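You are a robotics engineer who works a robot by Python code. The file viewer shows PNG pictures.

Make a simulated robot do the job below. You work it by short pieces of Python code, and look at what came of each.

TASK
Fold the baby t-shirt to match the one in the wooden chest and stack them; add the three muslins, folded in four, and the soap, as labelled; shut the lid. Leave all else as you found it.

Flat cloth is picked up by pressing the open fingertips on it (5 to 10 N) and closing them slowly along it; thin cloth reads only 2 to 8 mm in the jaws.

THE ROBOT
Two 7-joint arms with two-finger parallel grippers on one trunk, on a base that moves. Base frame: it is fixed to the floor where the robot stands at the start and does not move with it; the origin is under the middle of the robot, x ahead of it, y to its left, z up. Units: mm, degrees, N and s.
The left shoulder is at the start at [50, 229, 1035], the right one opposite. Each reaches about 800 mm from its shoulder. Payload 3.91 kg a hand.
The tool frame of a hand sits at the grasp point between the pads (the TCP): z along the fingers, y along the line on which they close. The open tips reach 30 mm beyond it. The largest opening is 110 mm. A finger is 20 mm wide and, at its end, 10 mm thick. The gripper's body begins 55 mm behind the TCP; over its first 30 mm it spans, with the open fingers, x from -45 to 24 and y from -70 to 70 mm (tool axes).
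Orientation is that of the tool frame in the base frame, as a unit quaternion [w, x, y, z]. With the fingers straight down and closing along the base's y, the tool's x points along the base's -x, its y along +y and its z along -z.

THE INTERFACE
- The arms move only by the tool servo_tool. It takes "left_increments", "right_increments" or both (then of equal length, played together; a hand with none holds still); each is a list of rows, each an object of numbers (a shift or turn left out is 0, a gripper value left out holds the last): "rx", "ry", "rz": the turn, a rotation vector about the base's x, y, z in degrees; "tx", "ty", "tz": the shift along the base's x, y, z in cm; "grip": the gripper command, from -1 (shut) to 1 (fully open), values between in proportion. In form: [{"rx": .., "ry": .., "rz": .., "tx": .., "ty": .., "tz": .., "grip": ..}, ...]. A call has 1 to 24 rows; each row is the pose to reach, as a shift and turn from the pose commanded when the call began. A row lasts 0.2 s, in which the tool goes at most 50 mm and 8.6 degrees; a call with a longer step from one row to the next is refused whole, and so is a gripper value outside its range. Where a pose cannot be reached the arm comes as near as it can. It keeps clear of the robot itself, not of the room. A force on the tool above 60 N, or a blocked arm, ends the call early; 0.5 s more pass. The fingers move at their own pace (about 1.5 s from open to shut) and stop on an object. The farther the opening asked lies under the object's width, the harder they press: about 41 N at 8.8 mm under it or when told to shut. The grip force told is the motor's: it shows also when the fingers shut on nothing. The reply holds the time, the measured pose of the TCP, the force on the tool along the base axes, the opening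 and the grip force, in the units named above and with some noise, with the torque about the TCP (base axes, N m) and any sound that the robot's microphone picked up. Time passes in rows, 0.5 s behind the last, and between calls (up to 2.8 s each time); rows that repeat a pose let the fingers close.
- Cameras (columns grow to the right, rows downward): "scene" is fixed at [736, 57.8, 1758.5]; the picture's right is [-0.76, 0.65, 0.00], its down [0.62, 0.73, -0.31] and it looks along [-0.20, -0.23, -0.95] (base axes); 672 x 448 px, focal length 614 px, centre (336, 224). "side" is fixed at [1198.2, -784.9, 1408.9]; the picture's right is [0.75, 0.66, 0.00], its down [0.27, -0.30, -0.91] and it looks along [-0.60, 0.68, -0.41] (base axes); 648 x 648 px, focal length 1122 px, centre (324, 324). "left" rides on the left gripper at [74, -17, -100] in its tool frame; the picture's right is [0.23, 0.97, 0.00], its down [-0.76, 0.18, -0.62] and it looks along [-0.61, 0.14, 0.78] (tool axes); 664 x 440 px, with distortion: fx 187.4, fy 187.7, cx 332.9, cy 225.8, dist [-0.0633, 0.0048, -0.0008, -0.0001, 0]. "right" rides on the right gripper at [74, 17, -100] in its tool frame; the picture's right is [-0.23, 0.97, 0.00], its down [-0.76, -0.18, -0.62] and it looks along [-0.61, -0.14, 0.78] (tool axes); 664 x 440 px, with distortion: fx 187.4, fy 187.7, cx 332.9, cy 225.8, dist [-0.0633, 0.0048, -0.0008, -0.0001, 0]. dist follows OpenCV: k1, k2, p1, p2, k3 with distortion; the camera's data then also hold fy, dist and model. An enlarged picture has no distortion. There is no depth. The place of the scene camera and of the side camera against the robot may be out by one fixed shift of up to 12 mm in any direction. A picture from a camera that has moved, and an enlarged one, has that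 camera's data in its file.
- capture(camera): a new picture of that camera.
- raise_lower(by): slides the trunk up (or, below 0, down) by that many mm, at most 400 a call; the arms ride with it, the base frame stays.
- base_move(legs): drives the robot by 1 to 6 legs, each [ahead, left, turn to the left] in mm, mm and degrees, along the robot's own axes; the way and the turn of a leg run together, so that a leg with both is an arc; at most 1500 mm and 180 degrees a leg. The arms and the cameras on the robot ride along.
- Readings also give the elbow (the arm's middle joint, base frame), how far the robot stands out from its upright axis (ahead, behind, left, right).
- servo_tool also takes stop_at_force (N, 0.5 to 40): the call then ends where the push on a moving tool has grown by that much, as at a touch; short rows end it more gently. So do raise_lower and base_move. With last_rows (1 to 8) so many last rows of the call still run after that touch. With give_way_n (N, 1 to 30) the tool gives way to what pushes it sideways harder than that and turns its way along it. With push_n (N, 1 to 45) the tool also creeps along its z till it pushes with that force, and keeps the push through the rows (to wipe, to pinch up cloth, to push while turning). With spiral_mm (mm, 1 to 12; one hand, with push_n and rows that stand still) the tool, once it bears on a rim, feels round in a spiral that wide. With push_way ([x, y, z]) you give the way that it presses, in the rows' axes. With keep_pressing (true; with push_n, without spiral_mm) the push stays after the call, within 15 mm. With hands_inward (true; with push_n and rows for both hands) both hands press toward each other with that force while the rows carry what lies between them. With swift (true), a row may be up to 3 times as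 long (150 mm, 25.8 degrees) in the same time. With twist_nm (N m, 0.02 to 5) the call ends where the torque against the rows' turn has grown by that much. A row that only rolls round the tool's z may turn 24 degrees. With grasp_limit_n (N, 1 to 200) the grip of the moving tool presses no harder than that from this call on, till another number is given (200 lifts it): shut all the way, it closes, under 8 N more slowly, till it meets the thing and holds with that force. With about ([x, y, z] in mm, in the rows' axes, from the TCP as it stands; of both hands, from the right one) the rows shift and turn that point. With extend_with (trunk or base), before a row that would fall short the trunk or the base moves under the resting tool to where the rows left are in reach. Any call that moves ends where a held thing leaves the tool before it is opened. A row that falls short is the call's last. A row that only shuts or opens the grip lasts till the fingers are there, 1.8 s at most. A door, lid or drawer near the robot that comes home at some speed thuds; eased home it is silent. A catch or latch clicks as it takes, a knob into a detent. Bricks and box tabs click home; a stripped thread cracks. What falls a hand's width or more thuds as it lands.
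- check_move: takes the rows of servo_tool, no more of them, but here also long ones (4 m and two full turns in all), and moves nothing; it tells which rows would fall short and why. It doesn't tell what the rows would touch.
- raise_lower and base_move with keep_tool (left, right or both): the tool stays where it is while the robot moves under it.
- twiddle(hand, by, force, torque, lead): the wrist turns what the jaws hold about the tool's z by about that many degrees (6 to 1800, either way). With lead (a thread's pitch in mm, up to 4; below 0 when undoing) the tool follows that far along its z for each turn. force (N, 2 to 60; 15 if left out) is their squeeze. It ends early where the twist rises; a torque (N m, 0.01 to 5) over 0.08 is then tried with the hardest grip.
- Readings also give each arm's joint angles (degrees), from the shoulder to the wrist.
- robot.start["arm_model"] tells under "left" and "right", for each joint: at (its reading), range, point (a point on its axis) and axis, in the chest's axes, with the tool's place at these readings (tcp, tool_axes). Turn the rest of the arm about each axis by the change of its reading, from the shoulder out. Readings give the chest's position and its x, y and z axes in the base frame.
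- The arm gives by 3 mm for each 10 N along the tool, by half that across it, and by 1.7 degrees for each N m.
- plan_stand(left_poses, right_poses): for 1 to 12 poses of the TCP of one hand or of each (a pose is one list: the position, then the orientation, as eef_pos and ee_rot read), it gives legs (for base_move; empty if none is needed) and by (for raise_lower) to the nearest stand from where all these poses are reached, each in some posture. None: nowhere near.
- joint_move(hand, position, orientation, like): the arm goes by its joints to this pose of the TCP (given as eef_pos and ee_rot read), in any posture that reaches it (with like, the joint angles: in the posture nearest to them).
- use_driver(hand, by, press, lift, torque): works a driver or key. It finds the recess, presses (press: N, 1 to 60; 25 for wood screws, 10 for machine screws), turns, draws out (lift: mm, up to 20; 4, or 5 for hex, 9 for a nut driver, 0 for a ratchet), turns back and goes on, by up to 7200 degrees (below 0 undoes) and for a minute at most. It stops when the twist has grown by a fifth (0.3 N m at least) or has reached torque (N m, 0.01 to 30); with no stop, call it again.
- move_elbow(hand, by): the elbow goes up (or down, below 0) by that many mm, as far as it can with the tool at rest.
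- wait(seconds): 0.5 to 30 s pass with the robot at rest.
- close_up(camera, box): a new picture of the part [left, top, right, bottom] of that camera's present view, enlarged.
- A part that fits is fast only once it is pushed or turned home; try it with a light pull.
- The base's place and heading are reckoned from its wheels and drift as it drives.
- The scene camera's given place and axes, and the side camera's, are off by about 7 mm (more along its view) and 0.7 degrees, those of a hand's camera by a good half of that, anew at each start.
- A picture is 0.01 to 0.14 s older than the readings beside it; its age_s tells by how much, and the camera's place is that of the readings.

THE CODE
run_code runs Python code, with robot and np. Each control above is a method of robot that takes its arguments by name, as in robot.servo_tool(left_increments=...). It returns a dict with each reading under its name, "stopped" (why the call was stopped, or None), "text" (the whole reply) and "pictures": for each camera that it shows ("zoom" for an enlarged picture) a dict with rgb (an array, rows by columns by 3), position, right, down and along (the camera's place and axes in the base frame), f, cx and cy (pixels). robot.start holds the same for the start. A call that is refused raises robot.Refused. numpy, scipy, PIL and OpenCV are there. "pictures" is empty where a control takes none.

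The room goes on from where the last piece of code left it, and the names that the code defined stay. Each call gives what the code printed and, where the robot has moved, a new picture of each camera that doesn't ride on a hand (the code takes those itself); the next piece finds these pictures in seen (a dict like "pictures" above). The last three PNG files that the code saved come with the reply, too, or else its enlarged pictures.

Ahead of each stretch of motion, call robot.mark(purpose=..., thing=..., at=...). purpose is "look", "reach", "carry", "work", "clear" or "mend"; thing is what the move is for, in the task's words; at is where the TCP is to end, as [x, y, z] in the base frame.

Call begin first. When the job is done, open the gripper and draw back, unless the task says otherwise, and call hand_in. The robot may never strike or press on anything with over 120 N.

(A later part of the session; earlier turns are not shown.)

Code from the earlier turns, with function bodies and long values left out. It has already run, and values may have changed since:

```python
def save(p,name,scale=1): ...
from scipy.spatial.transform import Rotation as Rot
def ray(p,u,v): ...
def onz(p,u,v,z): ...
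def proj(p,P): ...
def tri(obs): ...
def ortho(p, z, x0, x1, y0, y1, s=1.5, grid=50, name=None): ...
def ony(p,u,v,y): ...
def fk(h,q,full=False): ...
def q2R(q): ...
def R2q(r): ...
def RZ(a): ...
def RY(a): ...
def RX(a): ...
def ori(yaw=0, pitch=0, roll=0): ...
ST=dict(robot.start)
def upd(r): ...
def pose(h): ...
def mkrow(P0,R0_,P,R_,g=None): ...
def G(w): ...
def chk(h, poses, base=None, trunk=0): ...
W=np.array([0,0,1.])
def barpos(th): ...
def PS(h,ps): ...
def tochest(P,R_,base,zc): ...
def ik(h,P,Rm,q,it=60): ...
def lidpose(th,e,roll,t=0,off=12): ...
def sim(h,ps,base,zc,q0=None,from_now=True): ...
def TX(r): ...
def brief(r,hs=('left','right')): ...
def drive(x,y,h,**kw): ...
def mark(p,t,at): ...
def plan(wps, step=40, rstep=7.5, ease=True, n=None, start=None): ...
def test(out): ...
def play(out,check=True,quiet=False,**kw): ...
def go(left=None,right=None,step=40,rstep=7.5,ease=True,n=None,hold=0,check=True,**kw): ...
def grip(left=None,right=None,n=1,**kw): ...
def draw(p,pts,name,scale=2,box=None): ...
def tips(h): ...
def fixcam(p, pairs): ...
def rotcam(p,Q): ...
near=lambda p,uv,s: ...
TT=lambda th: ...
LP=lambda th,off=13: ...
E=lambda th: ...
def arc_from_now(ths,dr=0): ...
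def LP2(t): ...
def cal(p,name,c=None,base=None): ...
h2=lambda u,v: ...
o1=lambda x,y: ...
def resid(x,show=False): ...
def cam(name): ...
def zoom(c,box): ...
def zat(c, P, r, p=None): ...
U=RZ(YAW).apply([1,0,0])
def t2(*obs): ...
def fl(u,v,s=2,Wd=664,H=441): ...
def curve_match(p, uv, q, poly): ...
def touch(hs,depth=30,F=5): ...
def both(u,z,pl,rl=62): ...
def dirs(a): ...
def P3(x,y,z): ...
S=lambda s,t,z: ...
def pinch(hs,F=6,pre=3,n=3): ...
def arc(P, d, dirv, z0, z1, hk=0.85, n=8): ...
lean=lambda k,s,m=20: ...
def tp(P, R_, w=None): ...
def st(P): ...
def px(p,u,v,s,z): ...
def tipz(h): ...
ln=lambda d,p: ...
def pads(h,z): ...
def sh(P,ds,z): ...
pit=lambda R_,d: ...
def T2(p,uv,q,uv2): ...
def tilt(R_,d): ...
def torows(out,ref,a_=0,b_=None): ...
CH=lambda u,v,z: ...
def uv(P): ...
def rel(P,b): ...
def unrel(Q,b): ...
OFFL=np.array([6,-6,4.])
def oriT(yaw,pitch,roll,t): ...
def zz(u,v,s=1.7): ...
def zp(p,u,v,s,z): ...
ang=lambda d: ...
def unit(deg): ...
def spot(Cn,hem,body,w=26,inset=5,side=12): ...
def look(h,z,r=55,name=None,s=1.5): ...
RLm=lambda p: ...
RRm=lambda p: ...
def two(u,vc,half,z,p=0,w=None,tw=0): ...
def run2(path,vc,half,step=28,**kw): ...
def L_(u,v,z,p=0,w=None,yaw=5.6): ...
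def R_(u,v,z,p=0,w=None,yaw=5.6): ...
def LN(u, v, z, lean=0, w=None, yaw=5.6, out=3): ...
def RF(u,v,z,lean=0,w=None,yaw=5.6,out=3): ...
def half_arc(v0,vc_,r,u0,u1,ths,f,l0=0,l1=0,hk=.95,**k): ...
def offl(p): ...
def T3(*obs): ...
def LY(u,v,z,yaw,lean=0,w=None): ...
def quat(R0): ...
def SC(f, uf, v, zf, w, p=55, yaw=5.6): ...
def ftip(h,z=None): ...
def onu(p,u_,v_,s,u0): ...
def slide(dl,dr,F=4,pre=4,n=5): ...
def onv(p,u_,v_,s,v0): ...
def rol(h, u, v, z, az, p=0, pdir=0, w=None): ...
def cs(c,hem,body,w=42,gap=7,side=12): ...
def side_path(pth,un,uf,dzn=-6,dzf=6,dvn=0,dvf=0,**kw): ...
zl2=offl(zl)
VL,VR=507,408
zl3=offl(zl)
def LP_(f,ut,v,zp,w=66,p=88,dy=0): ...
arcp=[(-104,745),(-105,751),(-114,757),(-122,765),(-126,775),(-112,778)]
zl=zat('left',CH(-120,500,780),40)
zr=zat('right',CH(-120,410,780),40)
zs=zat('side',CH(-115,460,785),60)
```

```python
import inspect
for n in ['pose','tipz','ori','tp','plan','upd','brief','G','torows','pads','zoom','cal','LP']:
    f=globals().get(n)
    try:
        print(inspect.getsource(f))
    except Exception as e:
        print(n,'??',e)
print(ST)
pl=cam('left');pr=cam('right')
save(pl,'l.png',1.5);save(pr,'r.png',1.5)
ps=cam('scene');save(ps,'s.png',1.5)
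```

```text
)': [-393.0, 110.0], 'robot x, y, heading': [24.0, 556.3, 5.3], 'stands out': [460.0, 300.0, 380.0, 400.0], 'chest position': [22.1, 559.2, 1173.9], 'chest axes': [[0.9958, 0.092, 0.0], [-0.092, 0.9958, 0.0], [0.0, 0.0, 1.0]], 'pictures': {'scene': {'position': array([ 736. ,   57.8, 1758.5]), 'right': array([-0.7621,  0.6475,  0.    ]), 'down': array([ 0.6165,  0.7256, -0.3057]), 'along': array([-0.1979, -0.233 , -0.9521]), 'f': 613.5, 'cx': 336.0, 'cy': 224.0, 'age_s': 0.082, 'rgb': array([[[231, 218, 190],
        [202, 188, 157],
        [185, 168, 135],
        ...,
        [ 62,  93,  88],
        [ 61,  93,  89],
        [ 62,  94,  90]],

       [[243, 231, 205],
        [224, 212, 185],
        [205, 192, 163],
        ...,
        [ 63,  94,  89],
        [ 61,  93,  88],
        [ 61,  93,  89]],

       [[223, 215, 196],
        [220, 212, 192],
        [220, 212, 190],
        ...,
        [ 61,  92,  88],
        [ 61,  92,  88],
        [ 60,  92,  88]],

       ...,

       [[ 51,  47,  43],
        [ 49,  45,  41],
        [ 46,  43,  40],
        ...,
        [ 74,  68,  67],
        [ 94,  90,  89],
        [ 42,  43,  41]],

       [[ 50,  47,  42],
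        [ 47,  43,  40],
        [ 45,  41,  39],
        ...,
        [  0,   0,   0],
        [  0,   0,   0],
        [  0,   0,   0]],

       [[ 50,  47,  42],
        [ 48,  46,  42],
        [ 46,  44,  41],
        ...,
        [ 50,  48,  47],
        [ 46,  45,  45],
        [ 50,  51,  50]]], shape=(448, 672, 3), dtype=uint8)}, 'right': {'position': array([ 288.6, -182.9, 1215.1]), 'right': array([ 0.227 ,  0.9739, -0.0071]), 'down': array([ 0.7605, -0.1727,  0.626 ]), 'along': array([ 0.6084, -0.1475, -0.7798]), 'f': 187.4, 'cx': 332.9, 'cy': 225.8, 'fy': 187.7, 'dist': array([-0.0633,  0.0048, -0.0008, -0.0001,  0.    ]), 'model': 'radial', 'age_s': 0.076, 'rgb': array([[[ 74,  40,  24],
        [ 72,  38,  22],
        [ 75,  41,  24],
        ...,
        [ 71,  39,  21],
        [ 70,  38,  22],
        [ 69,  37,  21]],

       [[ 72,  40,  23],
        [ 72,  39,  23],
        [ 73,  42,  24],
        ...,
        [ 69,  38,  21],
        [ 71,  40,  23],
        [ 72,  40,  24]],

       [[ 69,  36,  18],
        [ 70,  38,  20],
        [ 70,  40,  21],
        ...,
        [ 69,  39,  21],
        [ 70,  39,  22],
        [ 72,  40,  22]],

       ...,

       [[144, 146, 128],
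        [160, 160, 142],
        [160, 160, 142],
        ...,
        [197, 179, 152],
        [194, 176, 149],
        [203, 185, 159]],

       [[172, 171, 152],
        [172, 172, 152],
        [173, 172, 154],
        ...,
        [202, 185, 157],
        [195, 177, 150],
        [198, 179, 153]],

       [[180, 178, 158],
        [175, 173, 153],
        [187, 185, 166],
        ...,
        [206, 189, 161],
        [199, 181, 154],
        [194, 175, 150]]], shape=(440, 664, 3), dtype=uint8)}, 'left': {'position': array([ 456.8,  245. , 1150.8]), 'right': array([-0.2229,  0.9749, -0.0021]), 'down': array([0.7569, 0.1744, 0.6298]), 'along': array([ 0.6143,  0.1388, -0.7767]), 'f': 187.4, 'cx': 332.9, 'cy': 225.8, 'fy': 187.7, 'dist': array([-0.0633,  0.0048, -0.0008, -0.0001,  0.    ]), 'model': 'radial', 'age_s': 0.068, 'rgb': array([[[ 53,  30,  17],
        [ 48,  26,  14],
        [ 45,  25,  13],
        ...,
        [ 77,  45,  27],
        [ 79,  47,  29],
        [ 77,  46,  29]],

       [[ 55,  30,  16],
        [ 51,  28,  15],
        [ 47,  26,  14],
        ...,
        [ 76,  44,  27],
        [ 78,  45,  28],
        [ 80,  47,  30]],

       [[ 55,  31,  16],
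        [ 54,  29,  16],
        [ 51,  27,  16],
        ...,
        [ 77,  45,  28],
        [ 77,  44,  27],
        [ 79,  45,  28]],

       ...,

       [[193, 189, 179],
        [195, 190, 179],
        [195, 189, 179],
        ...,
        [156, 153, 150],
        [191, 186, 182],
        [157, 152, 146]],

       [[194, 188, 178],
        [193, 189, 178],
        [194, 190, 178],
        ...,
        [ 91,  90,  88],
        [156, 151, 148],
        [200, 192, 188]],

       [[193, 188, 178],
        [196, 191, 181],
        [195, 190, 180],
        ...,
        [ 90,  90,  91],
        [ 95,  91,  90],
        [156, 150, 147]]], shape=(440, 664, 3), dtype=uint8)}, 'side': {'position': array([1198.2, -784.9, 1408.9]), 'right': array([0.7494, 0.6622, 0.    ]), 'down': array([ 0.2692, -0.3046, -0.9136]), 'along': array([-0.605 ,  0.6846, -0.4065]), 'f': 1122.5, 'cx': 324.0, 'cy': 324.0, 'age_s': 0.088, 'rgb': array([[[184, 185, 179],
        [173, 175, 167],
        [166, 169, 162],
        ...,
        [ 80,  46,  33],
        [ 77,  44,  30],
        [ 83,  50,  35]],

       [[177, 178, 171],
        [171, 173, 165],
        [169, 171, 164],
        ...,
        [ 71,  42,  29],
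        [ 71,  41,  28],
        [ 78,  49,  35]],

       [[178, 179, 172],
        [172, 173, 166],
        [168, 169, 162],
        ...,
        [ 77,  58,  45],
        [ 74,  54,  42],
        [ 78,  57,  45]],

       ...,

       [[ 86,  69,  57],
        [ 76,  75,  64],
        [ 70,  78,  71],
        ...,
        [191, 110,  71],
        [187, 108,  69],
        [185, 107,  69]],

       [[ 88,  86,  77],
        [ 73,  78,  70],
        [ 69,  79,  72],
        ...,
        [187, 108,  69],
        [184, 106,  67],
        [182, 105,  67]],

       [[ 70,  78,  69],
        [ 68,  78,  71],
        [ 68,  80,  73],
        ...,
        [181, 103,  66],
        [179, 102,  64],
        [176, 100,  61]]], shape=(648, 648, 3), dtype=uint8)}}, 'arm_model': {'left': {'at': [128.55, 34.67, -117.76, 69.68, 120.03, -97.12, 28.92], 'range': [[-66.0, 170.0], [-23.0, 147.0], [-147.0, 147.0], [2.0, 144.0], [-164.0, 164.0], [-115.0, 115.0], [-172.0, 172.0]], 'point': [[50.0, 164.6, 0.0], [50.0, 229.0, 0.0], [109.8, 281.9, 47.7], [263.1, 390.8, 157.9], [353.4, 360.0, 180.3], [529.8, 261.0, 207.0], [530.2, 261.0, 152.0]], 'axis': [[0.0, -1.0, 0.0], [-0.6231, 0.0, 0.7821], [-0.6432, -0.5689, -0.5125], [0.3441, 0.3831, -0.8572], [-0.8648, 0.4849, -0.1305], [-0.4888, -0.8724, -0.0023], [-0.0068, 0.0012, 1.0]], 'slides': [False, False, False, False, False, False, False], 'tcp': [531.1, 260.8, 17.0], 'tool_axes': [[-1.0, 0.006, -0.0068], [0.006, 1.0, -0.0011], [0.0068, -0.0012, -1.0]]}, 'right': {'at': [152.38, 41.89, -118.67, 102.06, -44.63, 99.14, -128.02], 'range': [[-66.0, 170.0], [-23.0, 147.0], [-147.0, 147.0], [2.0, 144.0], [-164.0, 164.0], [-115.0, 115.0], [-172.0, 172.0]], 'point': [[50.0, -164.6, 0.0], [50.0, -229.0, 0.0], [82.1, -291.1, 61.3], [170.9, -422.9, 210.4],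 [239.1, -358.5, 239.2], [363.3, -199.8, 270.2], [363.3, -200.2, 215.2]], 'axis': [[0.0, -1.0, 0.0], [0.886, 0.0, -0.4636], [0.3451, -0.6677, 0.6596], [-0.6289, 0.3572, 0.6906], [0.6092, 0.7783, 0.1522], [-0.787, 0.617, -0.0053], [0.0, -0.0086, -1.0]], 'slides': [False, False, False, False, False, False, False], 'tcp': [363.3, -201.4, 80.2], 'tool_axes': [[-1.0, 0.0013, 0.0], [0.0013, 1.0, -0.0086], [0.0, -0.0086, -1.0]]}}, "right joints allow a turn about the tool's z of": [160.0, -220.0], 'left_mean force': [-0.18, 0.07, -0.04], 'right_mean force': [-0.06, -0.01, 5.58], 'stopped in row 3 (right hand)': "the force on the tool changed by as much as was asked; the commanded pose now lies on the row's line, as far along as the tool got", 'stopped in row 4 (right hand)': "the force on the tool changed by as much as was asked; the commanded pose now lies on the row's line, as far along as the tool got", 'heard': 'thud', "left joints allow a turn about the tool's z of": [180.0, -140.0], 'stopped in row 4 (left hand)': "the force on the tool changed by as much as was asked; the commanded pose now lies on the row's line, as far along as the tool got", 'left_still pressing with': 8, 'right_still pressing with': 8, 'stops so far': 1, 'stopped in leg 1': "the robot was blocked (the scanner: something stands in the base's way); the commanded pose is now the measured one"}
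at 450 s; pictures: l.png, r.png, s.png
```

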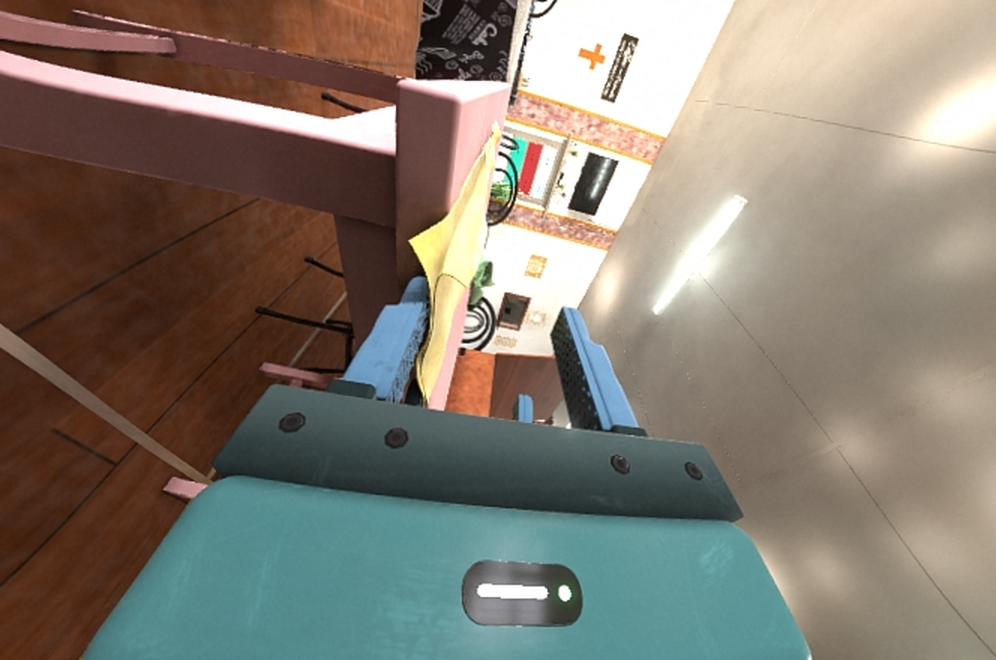

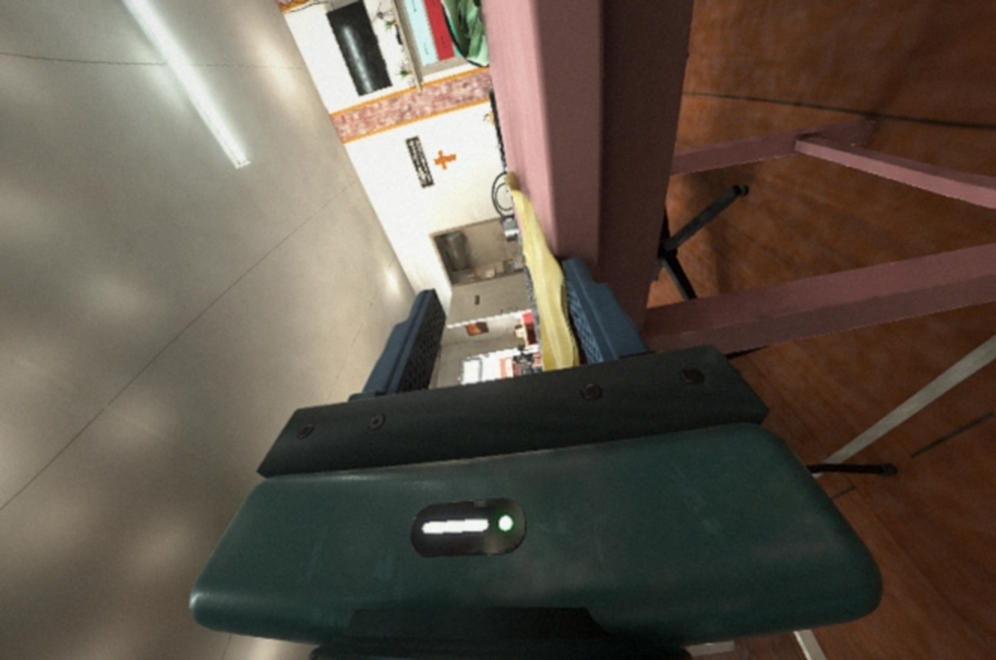

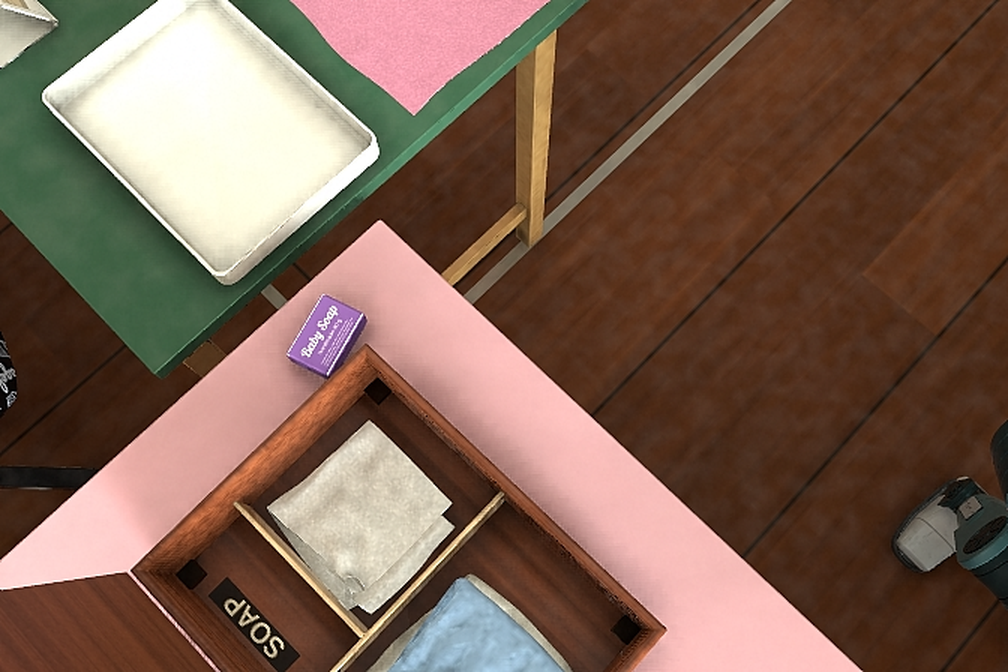

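```python
print({k:v for k,v in ST.items() if k.startswith(('left_','right_')) })
pl=look('left',782,50);pr=look('right',780,50)
sd=cam('side');z=zat('side',CH(0,460,780),200);save(z,'s.png')
```

```text
{'left_eef_pos': [444.2, 630.5, 815.9], 'left_ee_rot': [0.496, 0.515, 0.502, 0.486], 'left_wrist_force': [-0.9, 0.4, -0.2], 'left_moment': [0.03, -0.07, -0.05], 'left_width': 65.5, 'left_gripper_force': 0.0, 'left_joint angles': [51.6, 17.8, -119.6, 96.6, -43.5, -93.9, 28.9], 'left_elbow': [271.8, 891.1, 978.9], 'right_eef_pos': [447.4, 546.5, 813.4], 'right_ee_rot': [-0.535, 0.553, -0.459, 0.444], 'right_wrist_force': [1.0, 1.1, 3.2], 'right_moment': [-0.1, 0.39, -0.14], 'right_width': 65.7, 'right_gripper_force': 0.0, 'right_joint angles': [48.6, 21.7, -116.8, 98.2, -47.2, -93.1, 27.8], 'right_elbow': [316.1, 258.0, 972.0], 'left_mean force': [-0.18, 0.07, -0.04], 'right_mean force': [-0.06, -0.01, 5.58], 'left_still pressing with': 8, 'right_still pressing with': 8}
at 450 s; pictures: l.png, r.png, s.png
```

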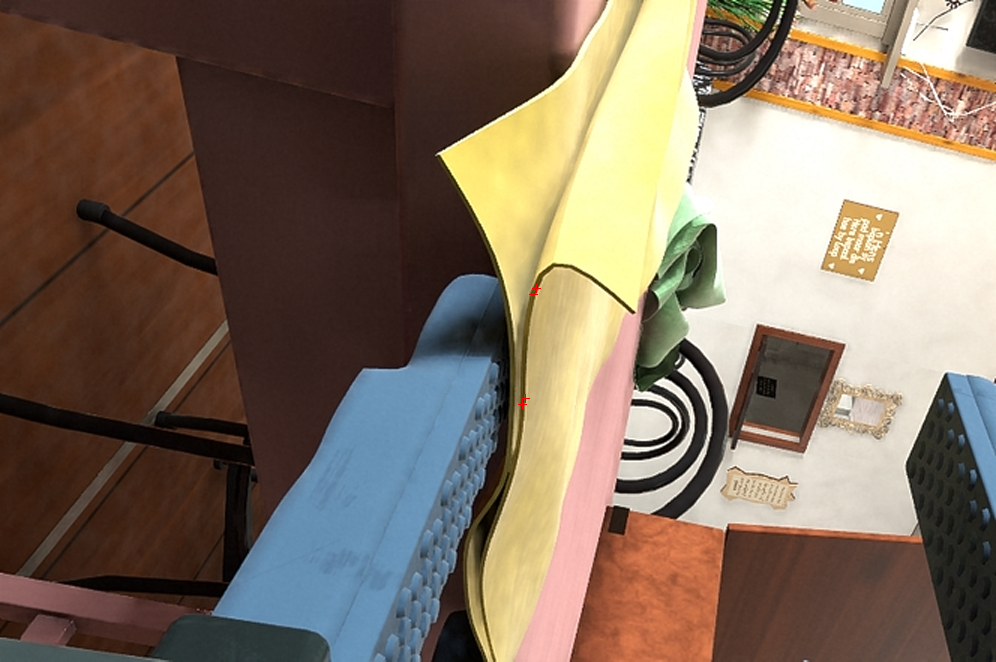

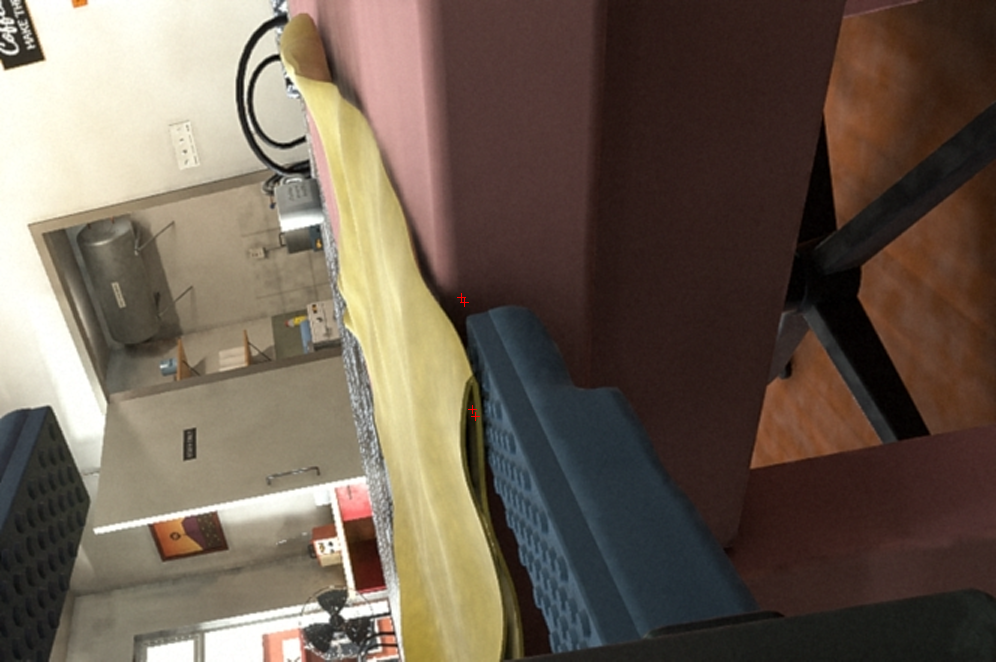

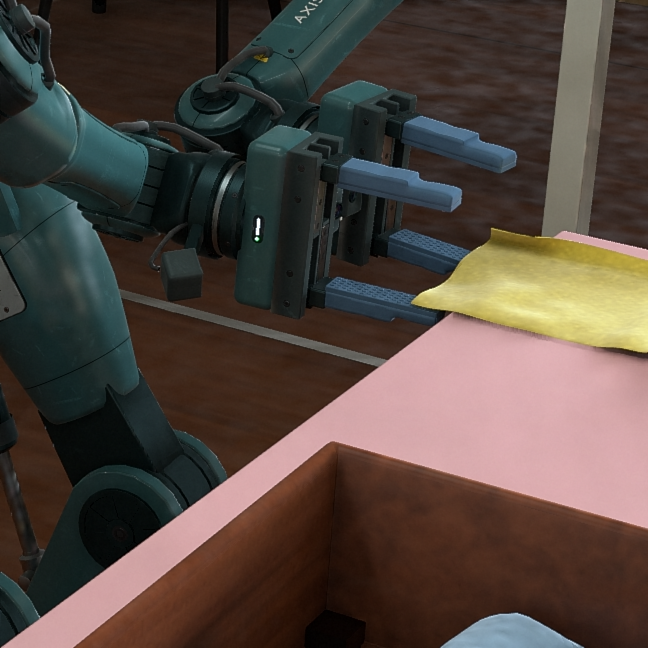

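```python
mark('reach','yellow muslin',LP_(R_,-109,405,781,0,88,5)[0])
N=7
out={'left':[],'right':[]}
for i in range(1,N+1):
    s=i/N
    out['left'].append(LP_(L_,-112+2*s,490,778+1*s,66-59*s,88,-7))
    out['right'].append(LP_(R_,-111+2*s,405,779+2*s,66-66*s,88,5))
for h in out: out[h]+=[out[h][-1]]*2
print(test(out))
r=play(out,check=False)
pl=look('left',782,50);pr=look('right',780,50)
```

```text
every row is in reach
t=451.5 stopped=None base=[24.0, 556.3, 5.3] chestz=1174
  left pos=[444.3, 630.6, 787.4] w=6.7 gf=0.1 F=[-1.2, 0.6, 0.1] q=[48, 16, -120, 90, -45, -92, 32]
  right pos=[448.3, 545.7, 783.1] w=2.1 gf=41.2 F=[0.6, 0.9, 6.1] q=[46, 20, -117, 91, -49, -91, 32]
  left joints allow a turn about the tool's z of: [180.0, -140.0] | right joints allow a turn about the tool's z of: [150.0, -220.0] | stops so far: 1
at 452 s; pictures: scene, side, l.png, r.png
```

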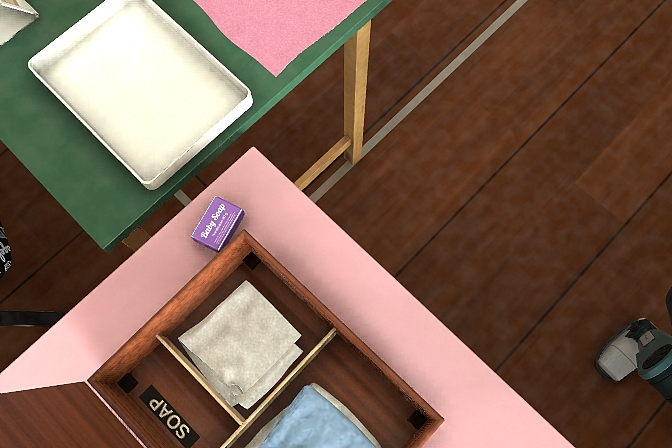

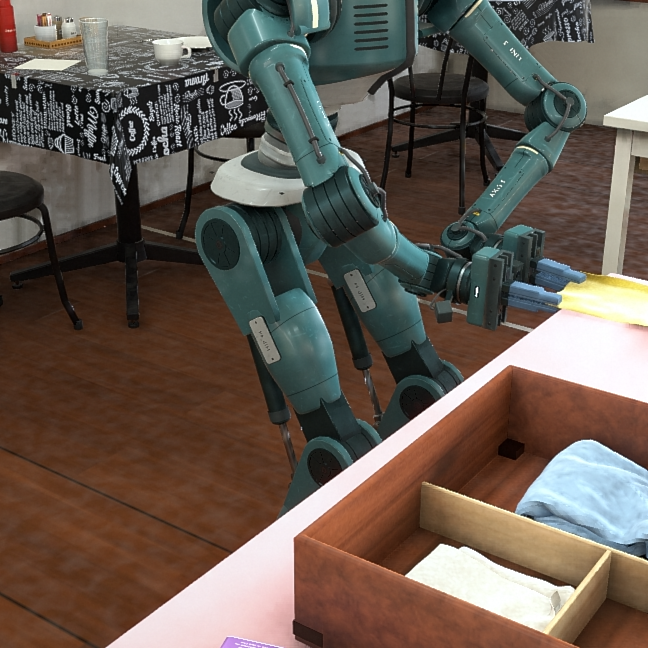

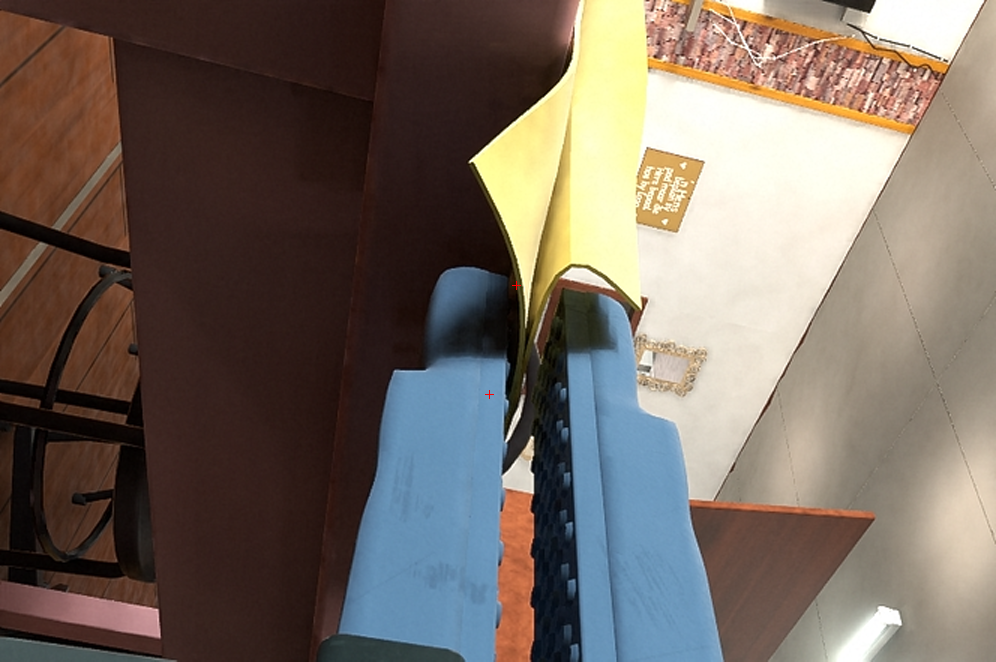

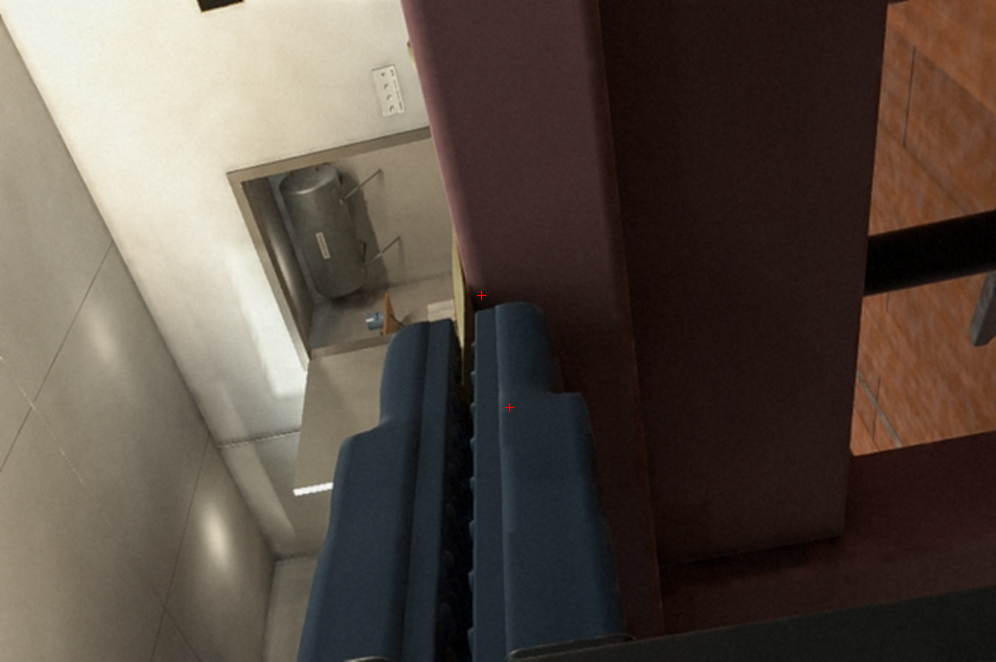

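```python
mark('reach','yellow muslin',LP_(L_,-110,517,779,7,88,-7)[0])
a=LP_(L_,-110,517,779,7,88,-7)
r=go(left=[(a[0],a[1],None)],step=8)
pl=look('left',782,50)
z=zat('side',CH(-80,470,780),120);save(z,'s.png')
```

```text
t=452.8 stopped=None base=[24.0, 556.3, 5.3] chestz=1174
  left pos=[442.5, 657.3, 787.8] w=6.7 gf=0.1 F=[-1.3, 0.6, -0.1] q=[50, 20, -122, 93, -46, -92, 34]
  left joints allow a turn about the tool's z of: [220.0, -150.0] | stops so far: 1
at 453 s; pictures: scene, side, l.png, s.png
```

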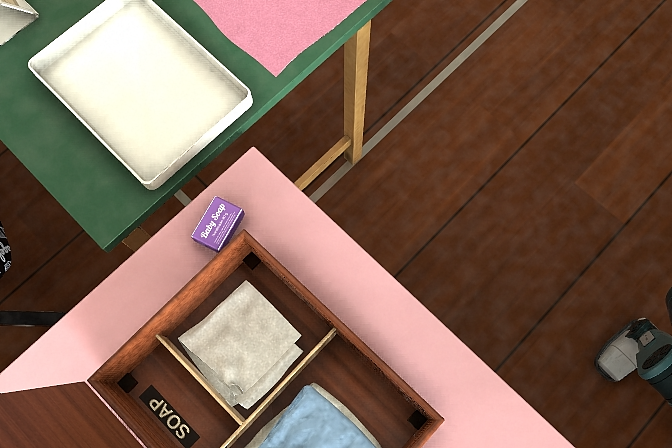

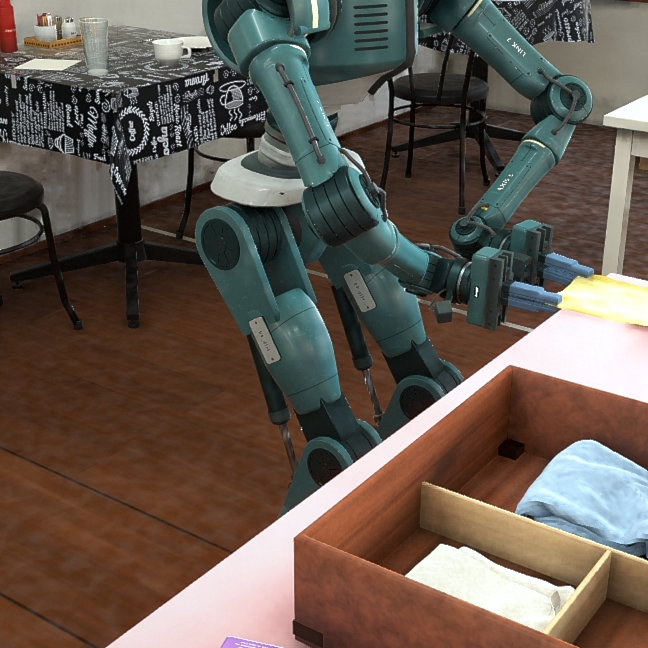

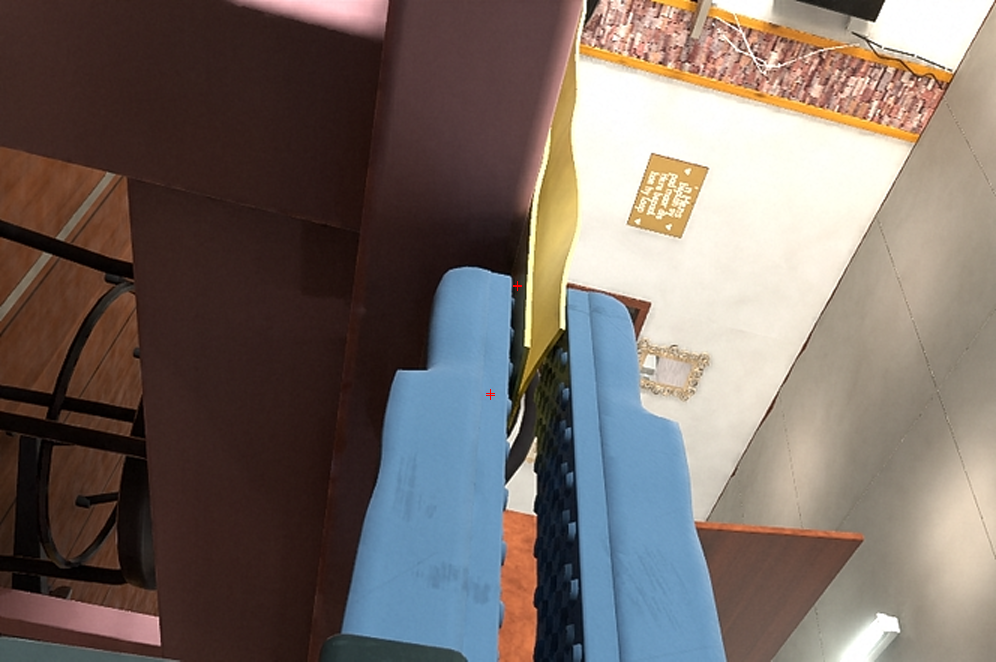

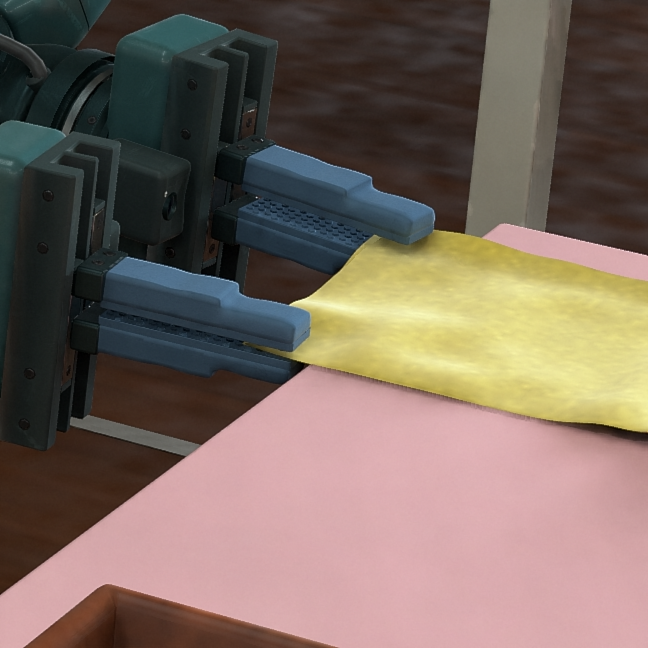

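```python
VL,VR=517,405
def fp(u,z,p,dy=1.0,w=None,vl=None,vr=None):
    return L_(u,VL if vl is None else vl,z,p,w,5.6-7*dy),R_(u,VR if vr is None else vr,z,p,w,5.6+5*dy)
pth=[(-112,800,84,1),(-125,870,60,.7),(-140,960,35,.3),(-160,1032,18,0),(-150,975,12,0),(-95,968,10,0),(-25,946,10,0),(45,918,12,0),(80,893,16,0),(40,895,20,0),(-10,885,26,0),(-50,850,36,0),(-72,795,50,0)]
base=ST['robot x, y, heading']
for zc in (1174,1230,1280):
    for k,h in enumerate(('left','right')):
        o=sim(h,[fp(*q)[k][:2] for q in pth],base,zc)
        print(zc,h,[(round(a,1),round(b)) for a,b,c in o])
```

```text
1174 left [(np.float64(0.0), 39), (np.float64(0.0), 19), (np.float64(0.1), 1), (np.float64(0.2), 3), (np.float64(0.1), 13), (np.float64(0.0), 19), (np.float64(0.0), 25), (np.float64(0.0), 33), (np.float64(0.0), 31), (np.float64(0.0), 39), (np.float64(0.0), 38), (np.float64(0.0), 38), (np.float64(0.0), 36)]
1174 right [(np.float64(0.0), 38), (np.float64(0.0), 20), (np.float64(0.1), 0), (np.float64(0.2), 3), (np.float64(0.1), 14), (np.float64(0.0), 19), (np.float64(0.0), 26), (np.float64(0.0), 33), (np.float64(0.0), 30), (np.float64(0.0), 38), (np.float64(0.0), 38), (np.float64(0.0), 37), (np.float64(0.0), 35)]
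1230 left [(np.float64(0.0), 41), (np.float64(0.0), 27), (np.float64(0.0), 9), (np.float64(0.2), 2), (np.float64(0.1), 13), (np.float64(0.0), 19), (np.float64(0.0), 27), (np.float64(0.0), 34), (np.float64(0.0), 29), (np.float64(0.0), 38), (np.float64(0.0), 40), (np.float64(0.0), 40), (np.float64(0.0), 41)]
1230 right [(np.float64(0.0), 41), (np.float64(0.0), 29), (np.float64(0.0), 7), (np.float64(0.2), 2), (np.float64(0.1), 13), (np.float64(0.0), 19), (np.float64(0.0), 27), (np.float64(0.0), 32), (np.float64(0.0), 27), (np.float64(0.0), 36), (np.float64(0.0), 40), (np.float64(0.0), 40), (np.float64(0.0), 41)]
1280 left [(np.float64(0.0), 43), (np.float64(0.0), 36), (np.float64(0.0), 17), (np.float64(0.2), 1), (np.float64(0.1), 11), (np.float64(0.0), 18), (np.float64(0.0), 26), (np.float64(0.0), 31), (np.float64(0.0), 25), (np.float64(0.0), 35), (np.float64(0.0), 42), (np.float64(0.0), 44), (np.float64(0.0), 44)]
1280 right [(np.float64(0.0), 40), (np.float64(0.0), 37), (np.float64(0.0), 15), (np.float64(0.1), 1), (np.float64(0.1), 11), (np.float64(0.0), 18), (np.float64(0.0), 27), (np.float64(0.0), 30), (np.float64(0.0), 24), (np.float64(0.0), 34), (np.float64(0.0), 41), (np.float64(0.0), 44), (np.float64(0.0), 43)]
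at 453 s; pictures: none, as the robot has not moved
```

```python
for prof in ([(-112,800,84,1),(-122,870,52,.7),(-132,960,24,.3),(-150,1034,10,0),(-146,975,8,0)],
             [(-112,800,84,1),(-125,870,60,.7),(-140,960,35,.3),(-160,1032,18,0),(-150,975,12,0)]):
    for k,h in enumerate(('left','right')):
        o=sim(h,[fp(*q)[k][:2] for q in prof],base,1174)
        for a,b,c in o: print(h,round(a,1),round(b),np.round(c).astype(int))
    ws=[fp(*q) for q in prof]
    print(test(plan({'left':[w[0] for w in ws],'right':[w[1] for w in ws]},30)))
```

```text
left 0.0 39 [ 32  29 -95 101 -57 -76  17]
left 0.0 19 [ 41  30 -78 125  -4 -90 -14]
left 0.1 1 [  58   21  -59  120   44 -114  -18]
left 0.2 4 [  82   23  -66  111   80 -111   -7]
left 0.1 14 [  81   26  -76  111   78 -101   -8]
right 0.0 38 [ 29  26 -92  99 -58 -77  15]
right 0.0 20 [ 36  26 -75 124  -8 -91 -17]
right 0.1 1 [  58   19  -61  120   43 -114  -16]
right 0.2 4 [  82   21  -66  111   79 -111   -6]
right 0.1 14 [  81   24  -76  110   77 -101   -7]
every row is in reach
left 0.0 39 [ 32  29 -95 101 -57 -76  17]
left 0.0 19 [ 37  31 -81 125 -17 -87 -11]
left 0.1 1 [  52   21  -61  128   28 -114  -19]
left 0.2 3 [  81   24  -66  119   73 -112   -3]
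left 0.1 13 [  80   26  -76  115   74 -102   -6]
right 0.0 38 [ 29  26 -92  99 -58 -77  15]
right 0.0 20 [ 33  27 -78 124 -20 -88 -14]
right 0.1 0 [  52   20  -63  128   28 -115  -17]
right 0.2 3 [  81   22  -67  119   72 -112   -1]
right 0.1 14 [  80   25  -77  114   73 -101   -4]
every row is in reach
at 453 s; pictures: scene, side
```

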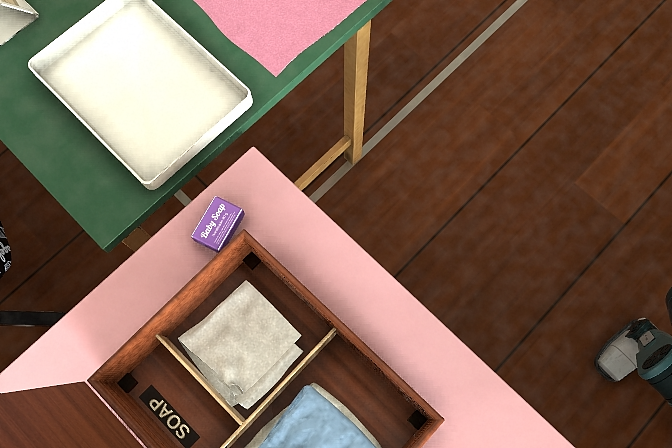

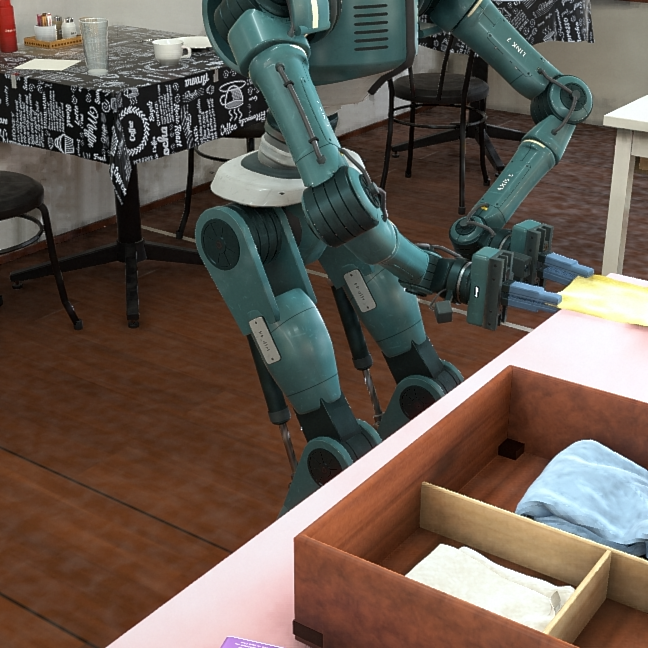

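```python
def hp(h,u,v,z,p,toe=0,w=None,yaw=5.6):
    n=np.cos(np.radians(p))*unit(yaw)+np.sin(np.radians(p))*W
    R0=Rot.from_rotvec(n*np.radians(toe))*ori(yaw,p,-90 if h=='left' else -270)
    return tp(CH(u,v,z+30)+(OFFL if h=='left' else 0),R0,w)
TOE=[-7,5]
def fold_path(pth,**kw):
    return go(left=[hp('left',q[0],VL,q[1],q[2],TOE[0]) for q in pth],right=[hp('right',q[0],VR,q[1],q[2],TOE[1]) for q in pth],**kw)
print(unit(5.6),U)
mark('work','yellow muslin',hp('left',-150,VL,975,10)[0])
r=grip(left=0)
if ST['left_width']>1.2 and ST['left_width']<4:
    r=fold_path([(-112,802,82),(-124,870,56),(-138,960,30),(-158,1034,14),(-150,978,10)],step=30)
    z=zat('side',CH(-130,460,880),220);save(z,'s.png')
    save(cam('left'),'l.png',1.3);save(cam('right'),'r.png',1.3)
```

```text
[0.9952274 0.0975829 0.       ] [0.9952274 0.0975829 0.       ]
t=453.4 stopped=None base=[24.0, 556.3, 5.3] chestz=1174
  left pos=[442.4, 657.1, 788.0] w=2.1 gf=36.2 F=[-1.1, 0.5, 0.0] q=[50, 20, -122, 93, -46, -92, 34]
  left joints allow a turn about the tool's z of: [220.0, -150.0] | stops so far: 1
t=456.7 stopped=None base=[24.0, 556.3, 5.3] chestz=1174
  left pos=[427.0, 657.0, 1010.7] w=2.1 gf=36.5 F=[-0.2, 0.5, 0.4] q=[82, 32, -77, 115, 78, -92, -9]
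  right pos=[432.5, 543.5, 1005.7] w=2.1 gf=40.5 F=[0.0, -0.3, -0.2] q=[80, 28, -75, 115, 77, -96, -8]
  left joints allow a turn about the tool's z of: [160.0, -190.0] | right joints allow a turn about the tool's z of: [180.0, -160.0] | stops so far: 1
at 458 s; pictures: scene, side, s.png, l.png, r.png
```

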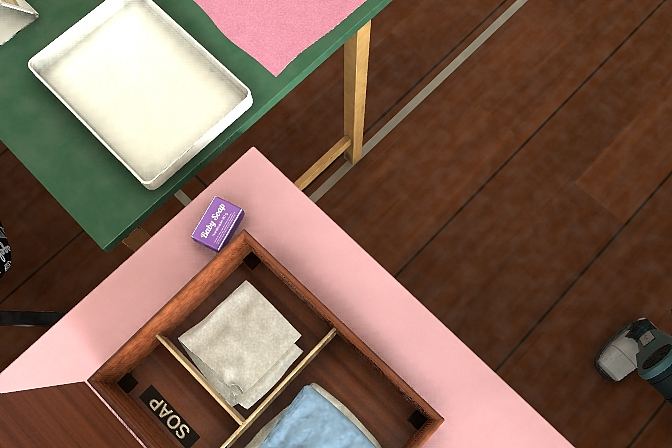

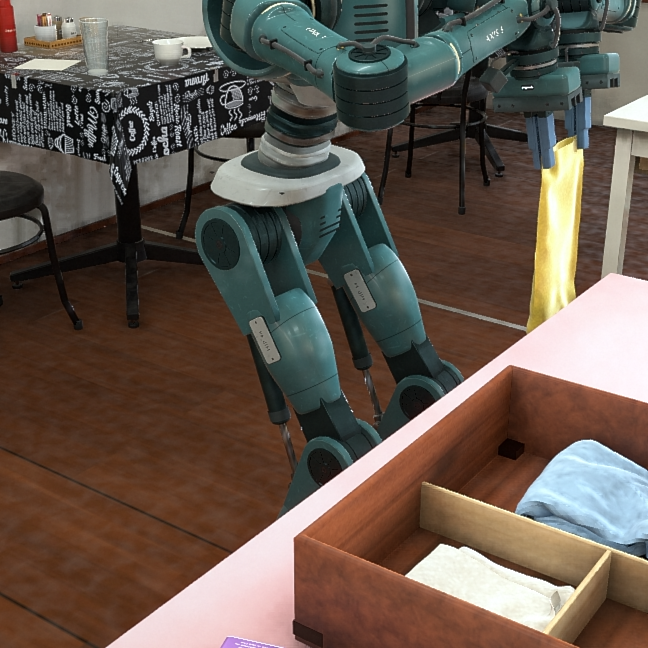

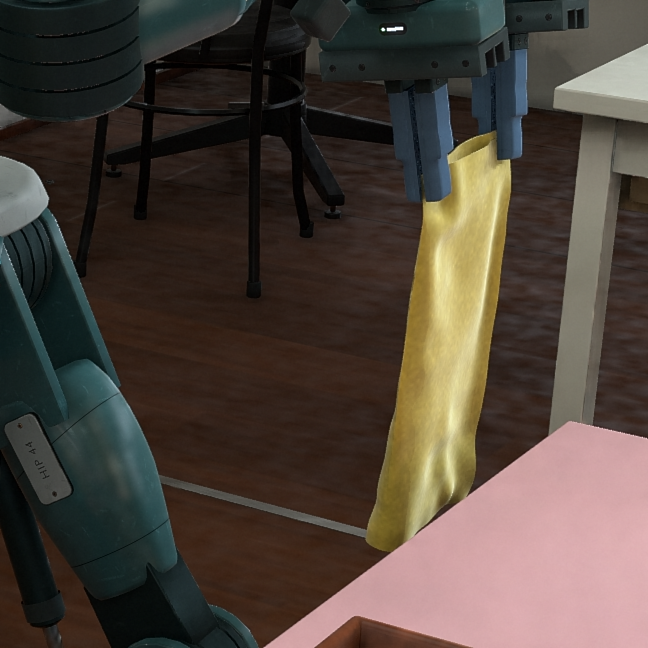

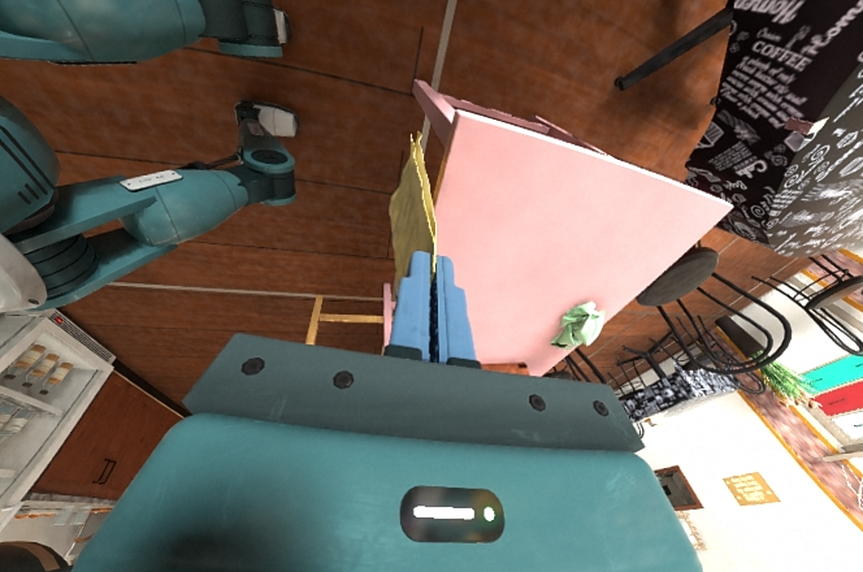

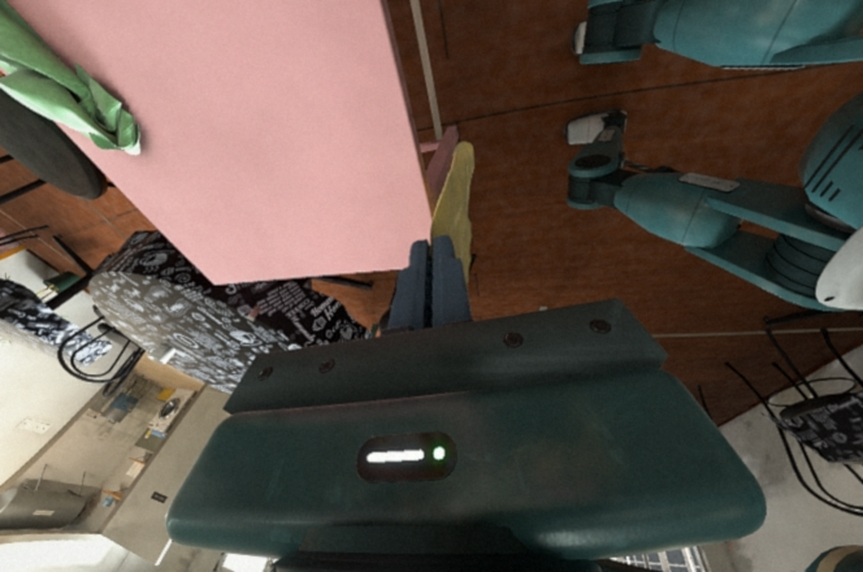

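```python
pl=zat('left',CH(-160,527,740)+OFFL,60);pr=zat('right',CH(-160,395,740),60)
save(pl,'l.png',1.5);save(pr,'r.png',1.5)
```

```text
at 459 s; pictures: l.png, r.png
```

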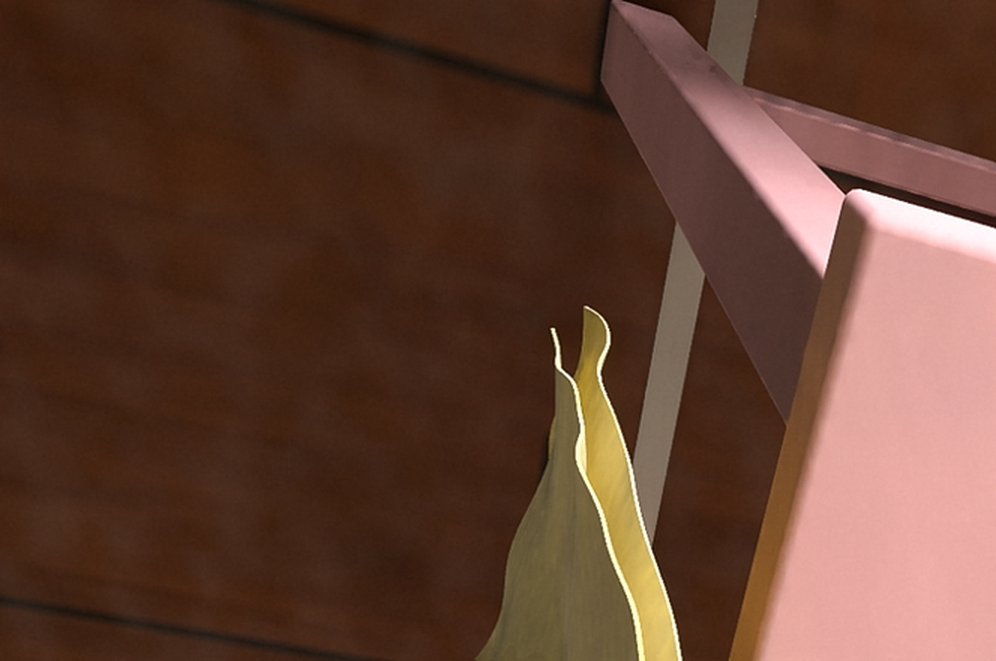

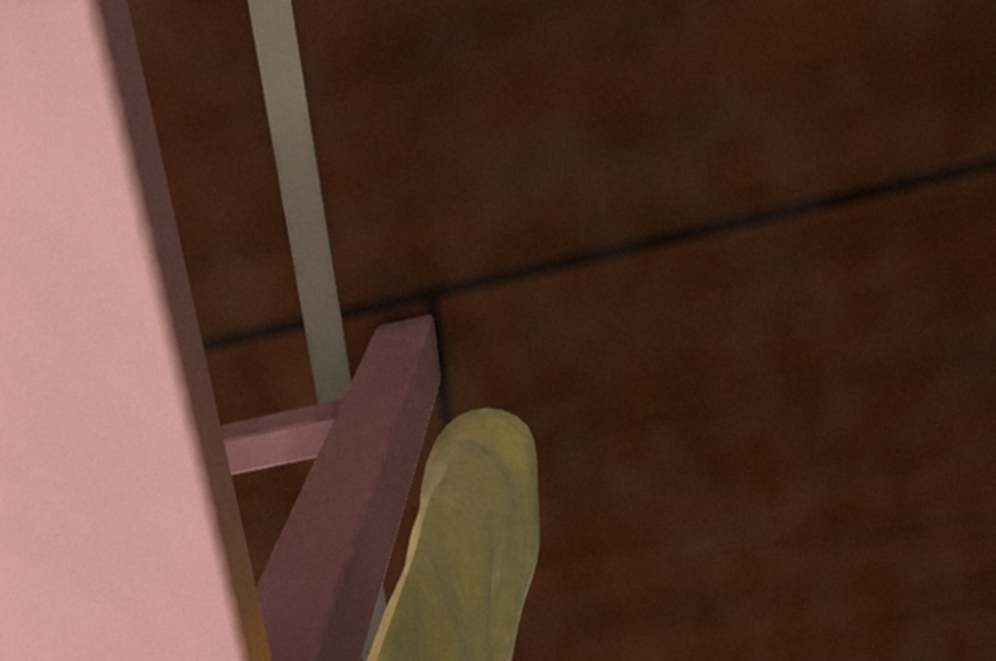

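```python
print(onv(z,385,550,1,398), onv(z,425,203,1,398))
mark('work','yellow muslin',hp('left',74,VL,896,12)[0])
r=fold_path([(-95,968,6),(-25,946,6),(40,920,8),(74,898,12)],step=28)
z=zat('side',CH(-20,460,820),160);save(z,'s.png')
pl=zat('left',CH(-50,490,780)+OFFL,110);pr=zat('right',CH(-50,430,780),110)
save(pl,'l.png',1.5);save(pr,'r.png',1.5)
```

```text
(-166, 398, 727) (-157, 398, 978)
t=461.6 stopped=None base=[24.0, 556.3, 5.3] chestz=1174
  left pos=[648.6, 677.1, 931.4] w=2.1 gf=36.3 F=[-0.7, 0.2, 0.1] q=[79, 9, -79, 51, 73, -77, -50]
  right pos=[654.8, 565.9, 927.3] w=2.1 gf=40.9 F=[0.0, -0.3, 0.0] q=[79, 8, -79, 51, 71, -78, -48]
  left joints allow a turn about the tool's z of: [120.0, -230.0] | right joints allow a turn about the tool's z of: [230.0, -120.0] | stops so far: 1
at 462 s; pictures: scene, side, s.png, l.png, r.png
```

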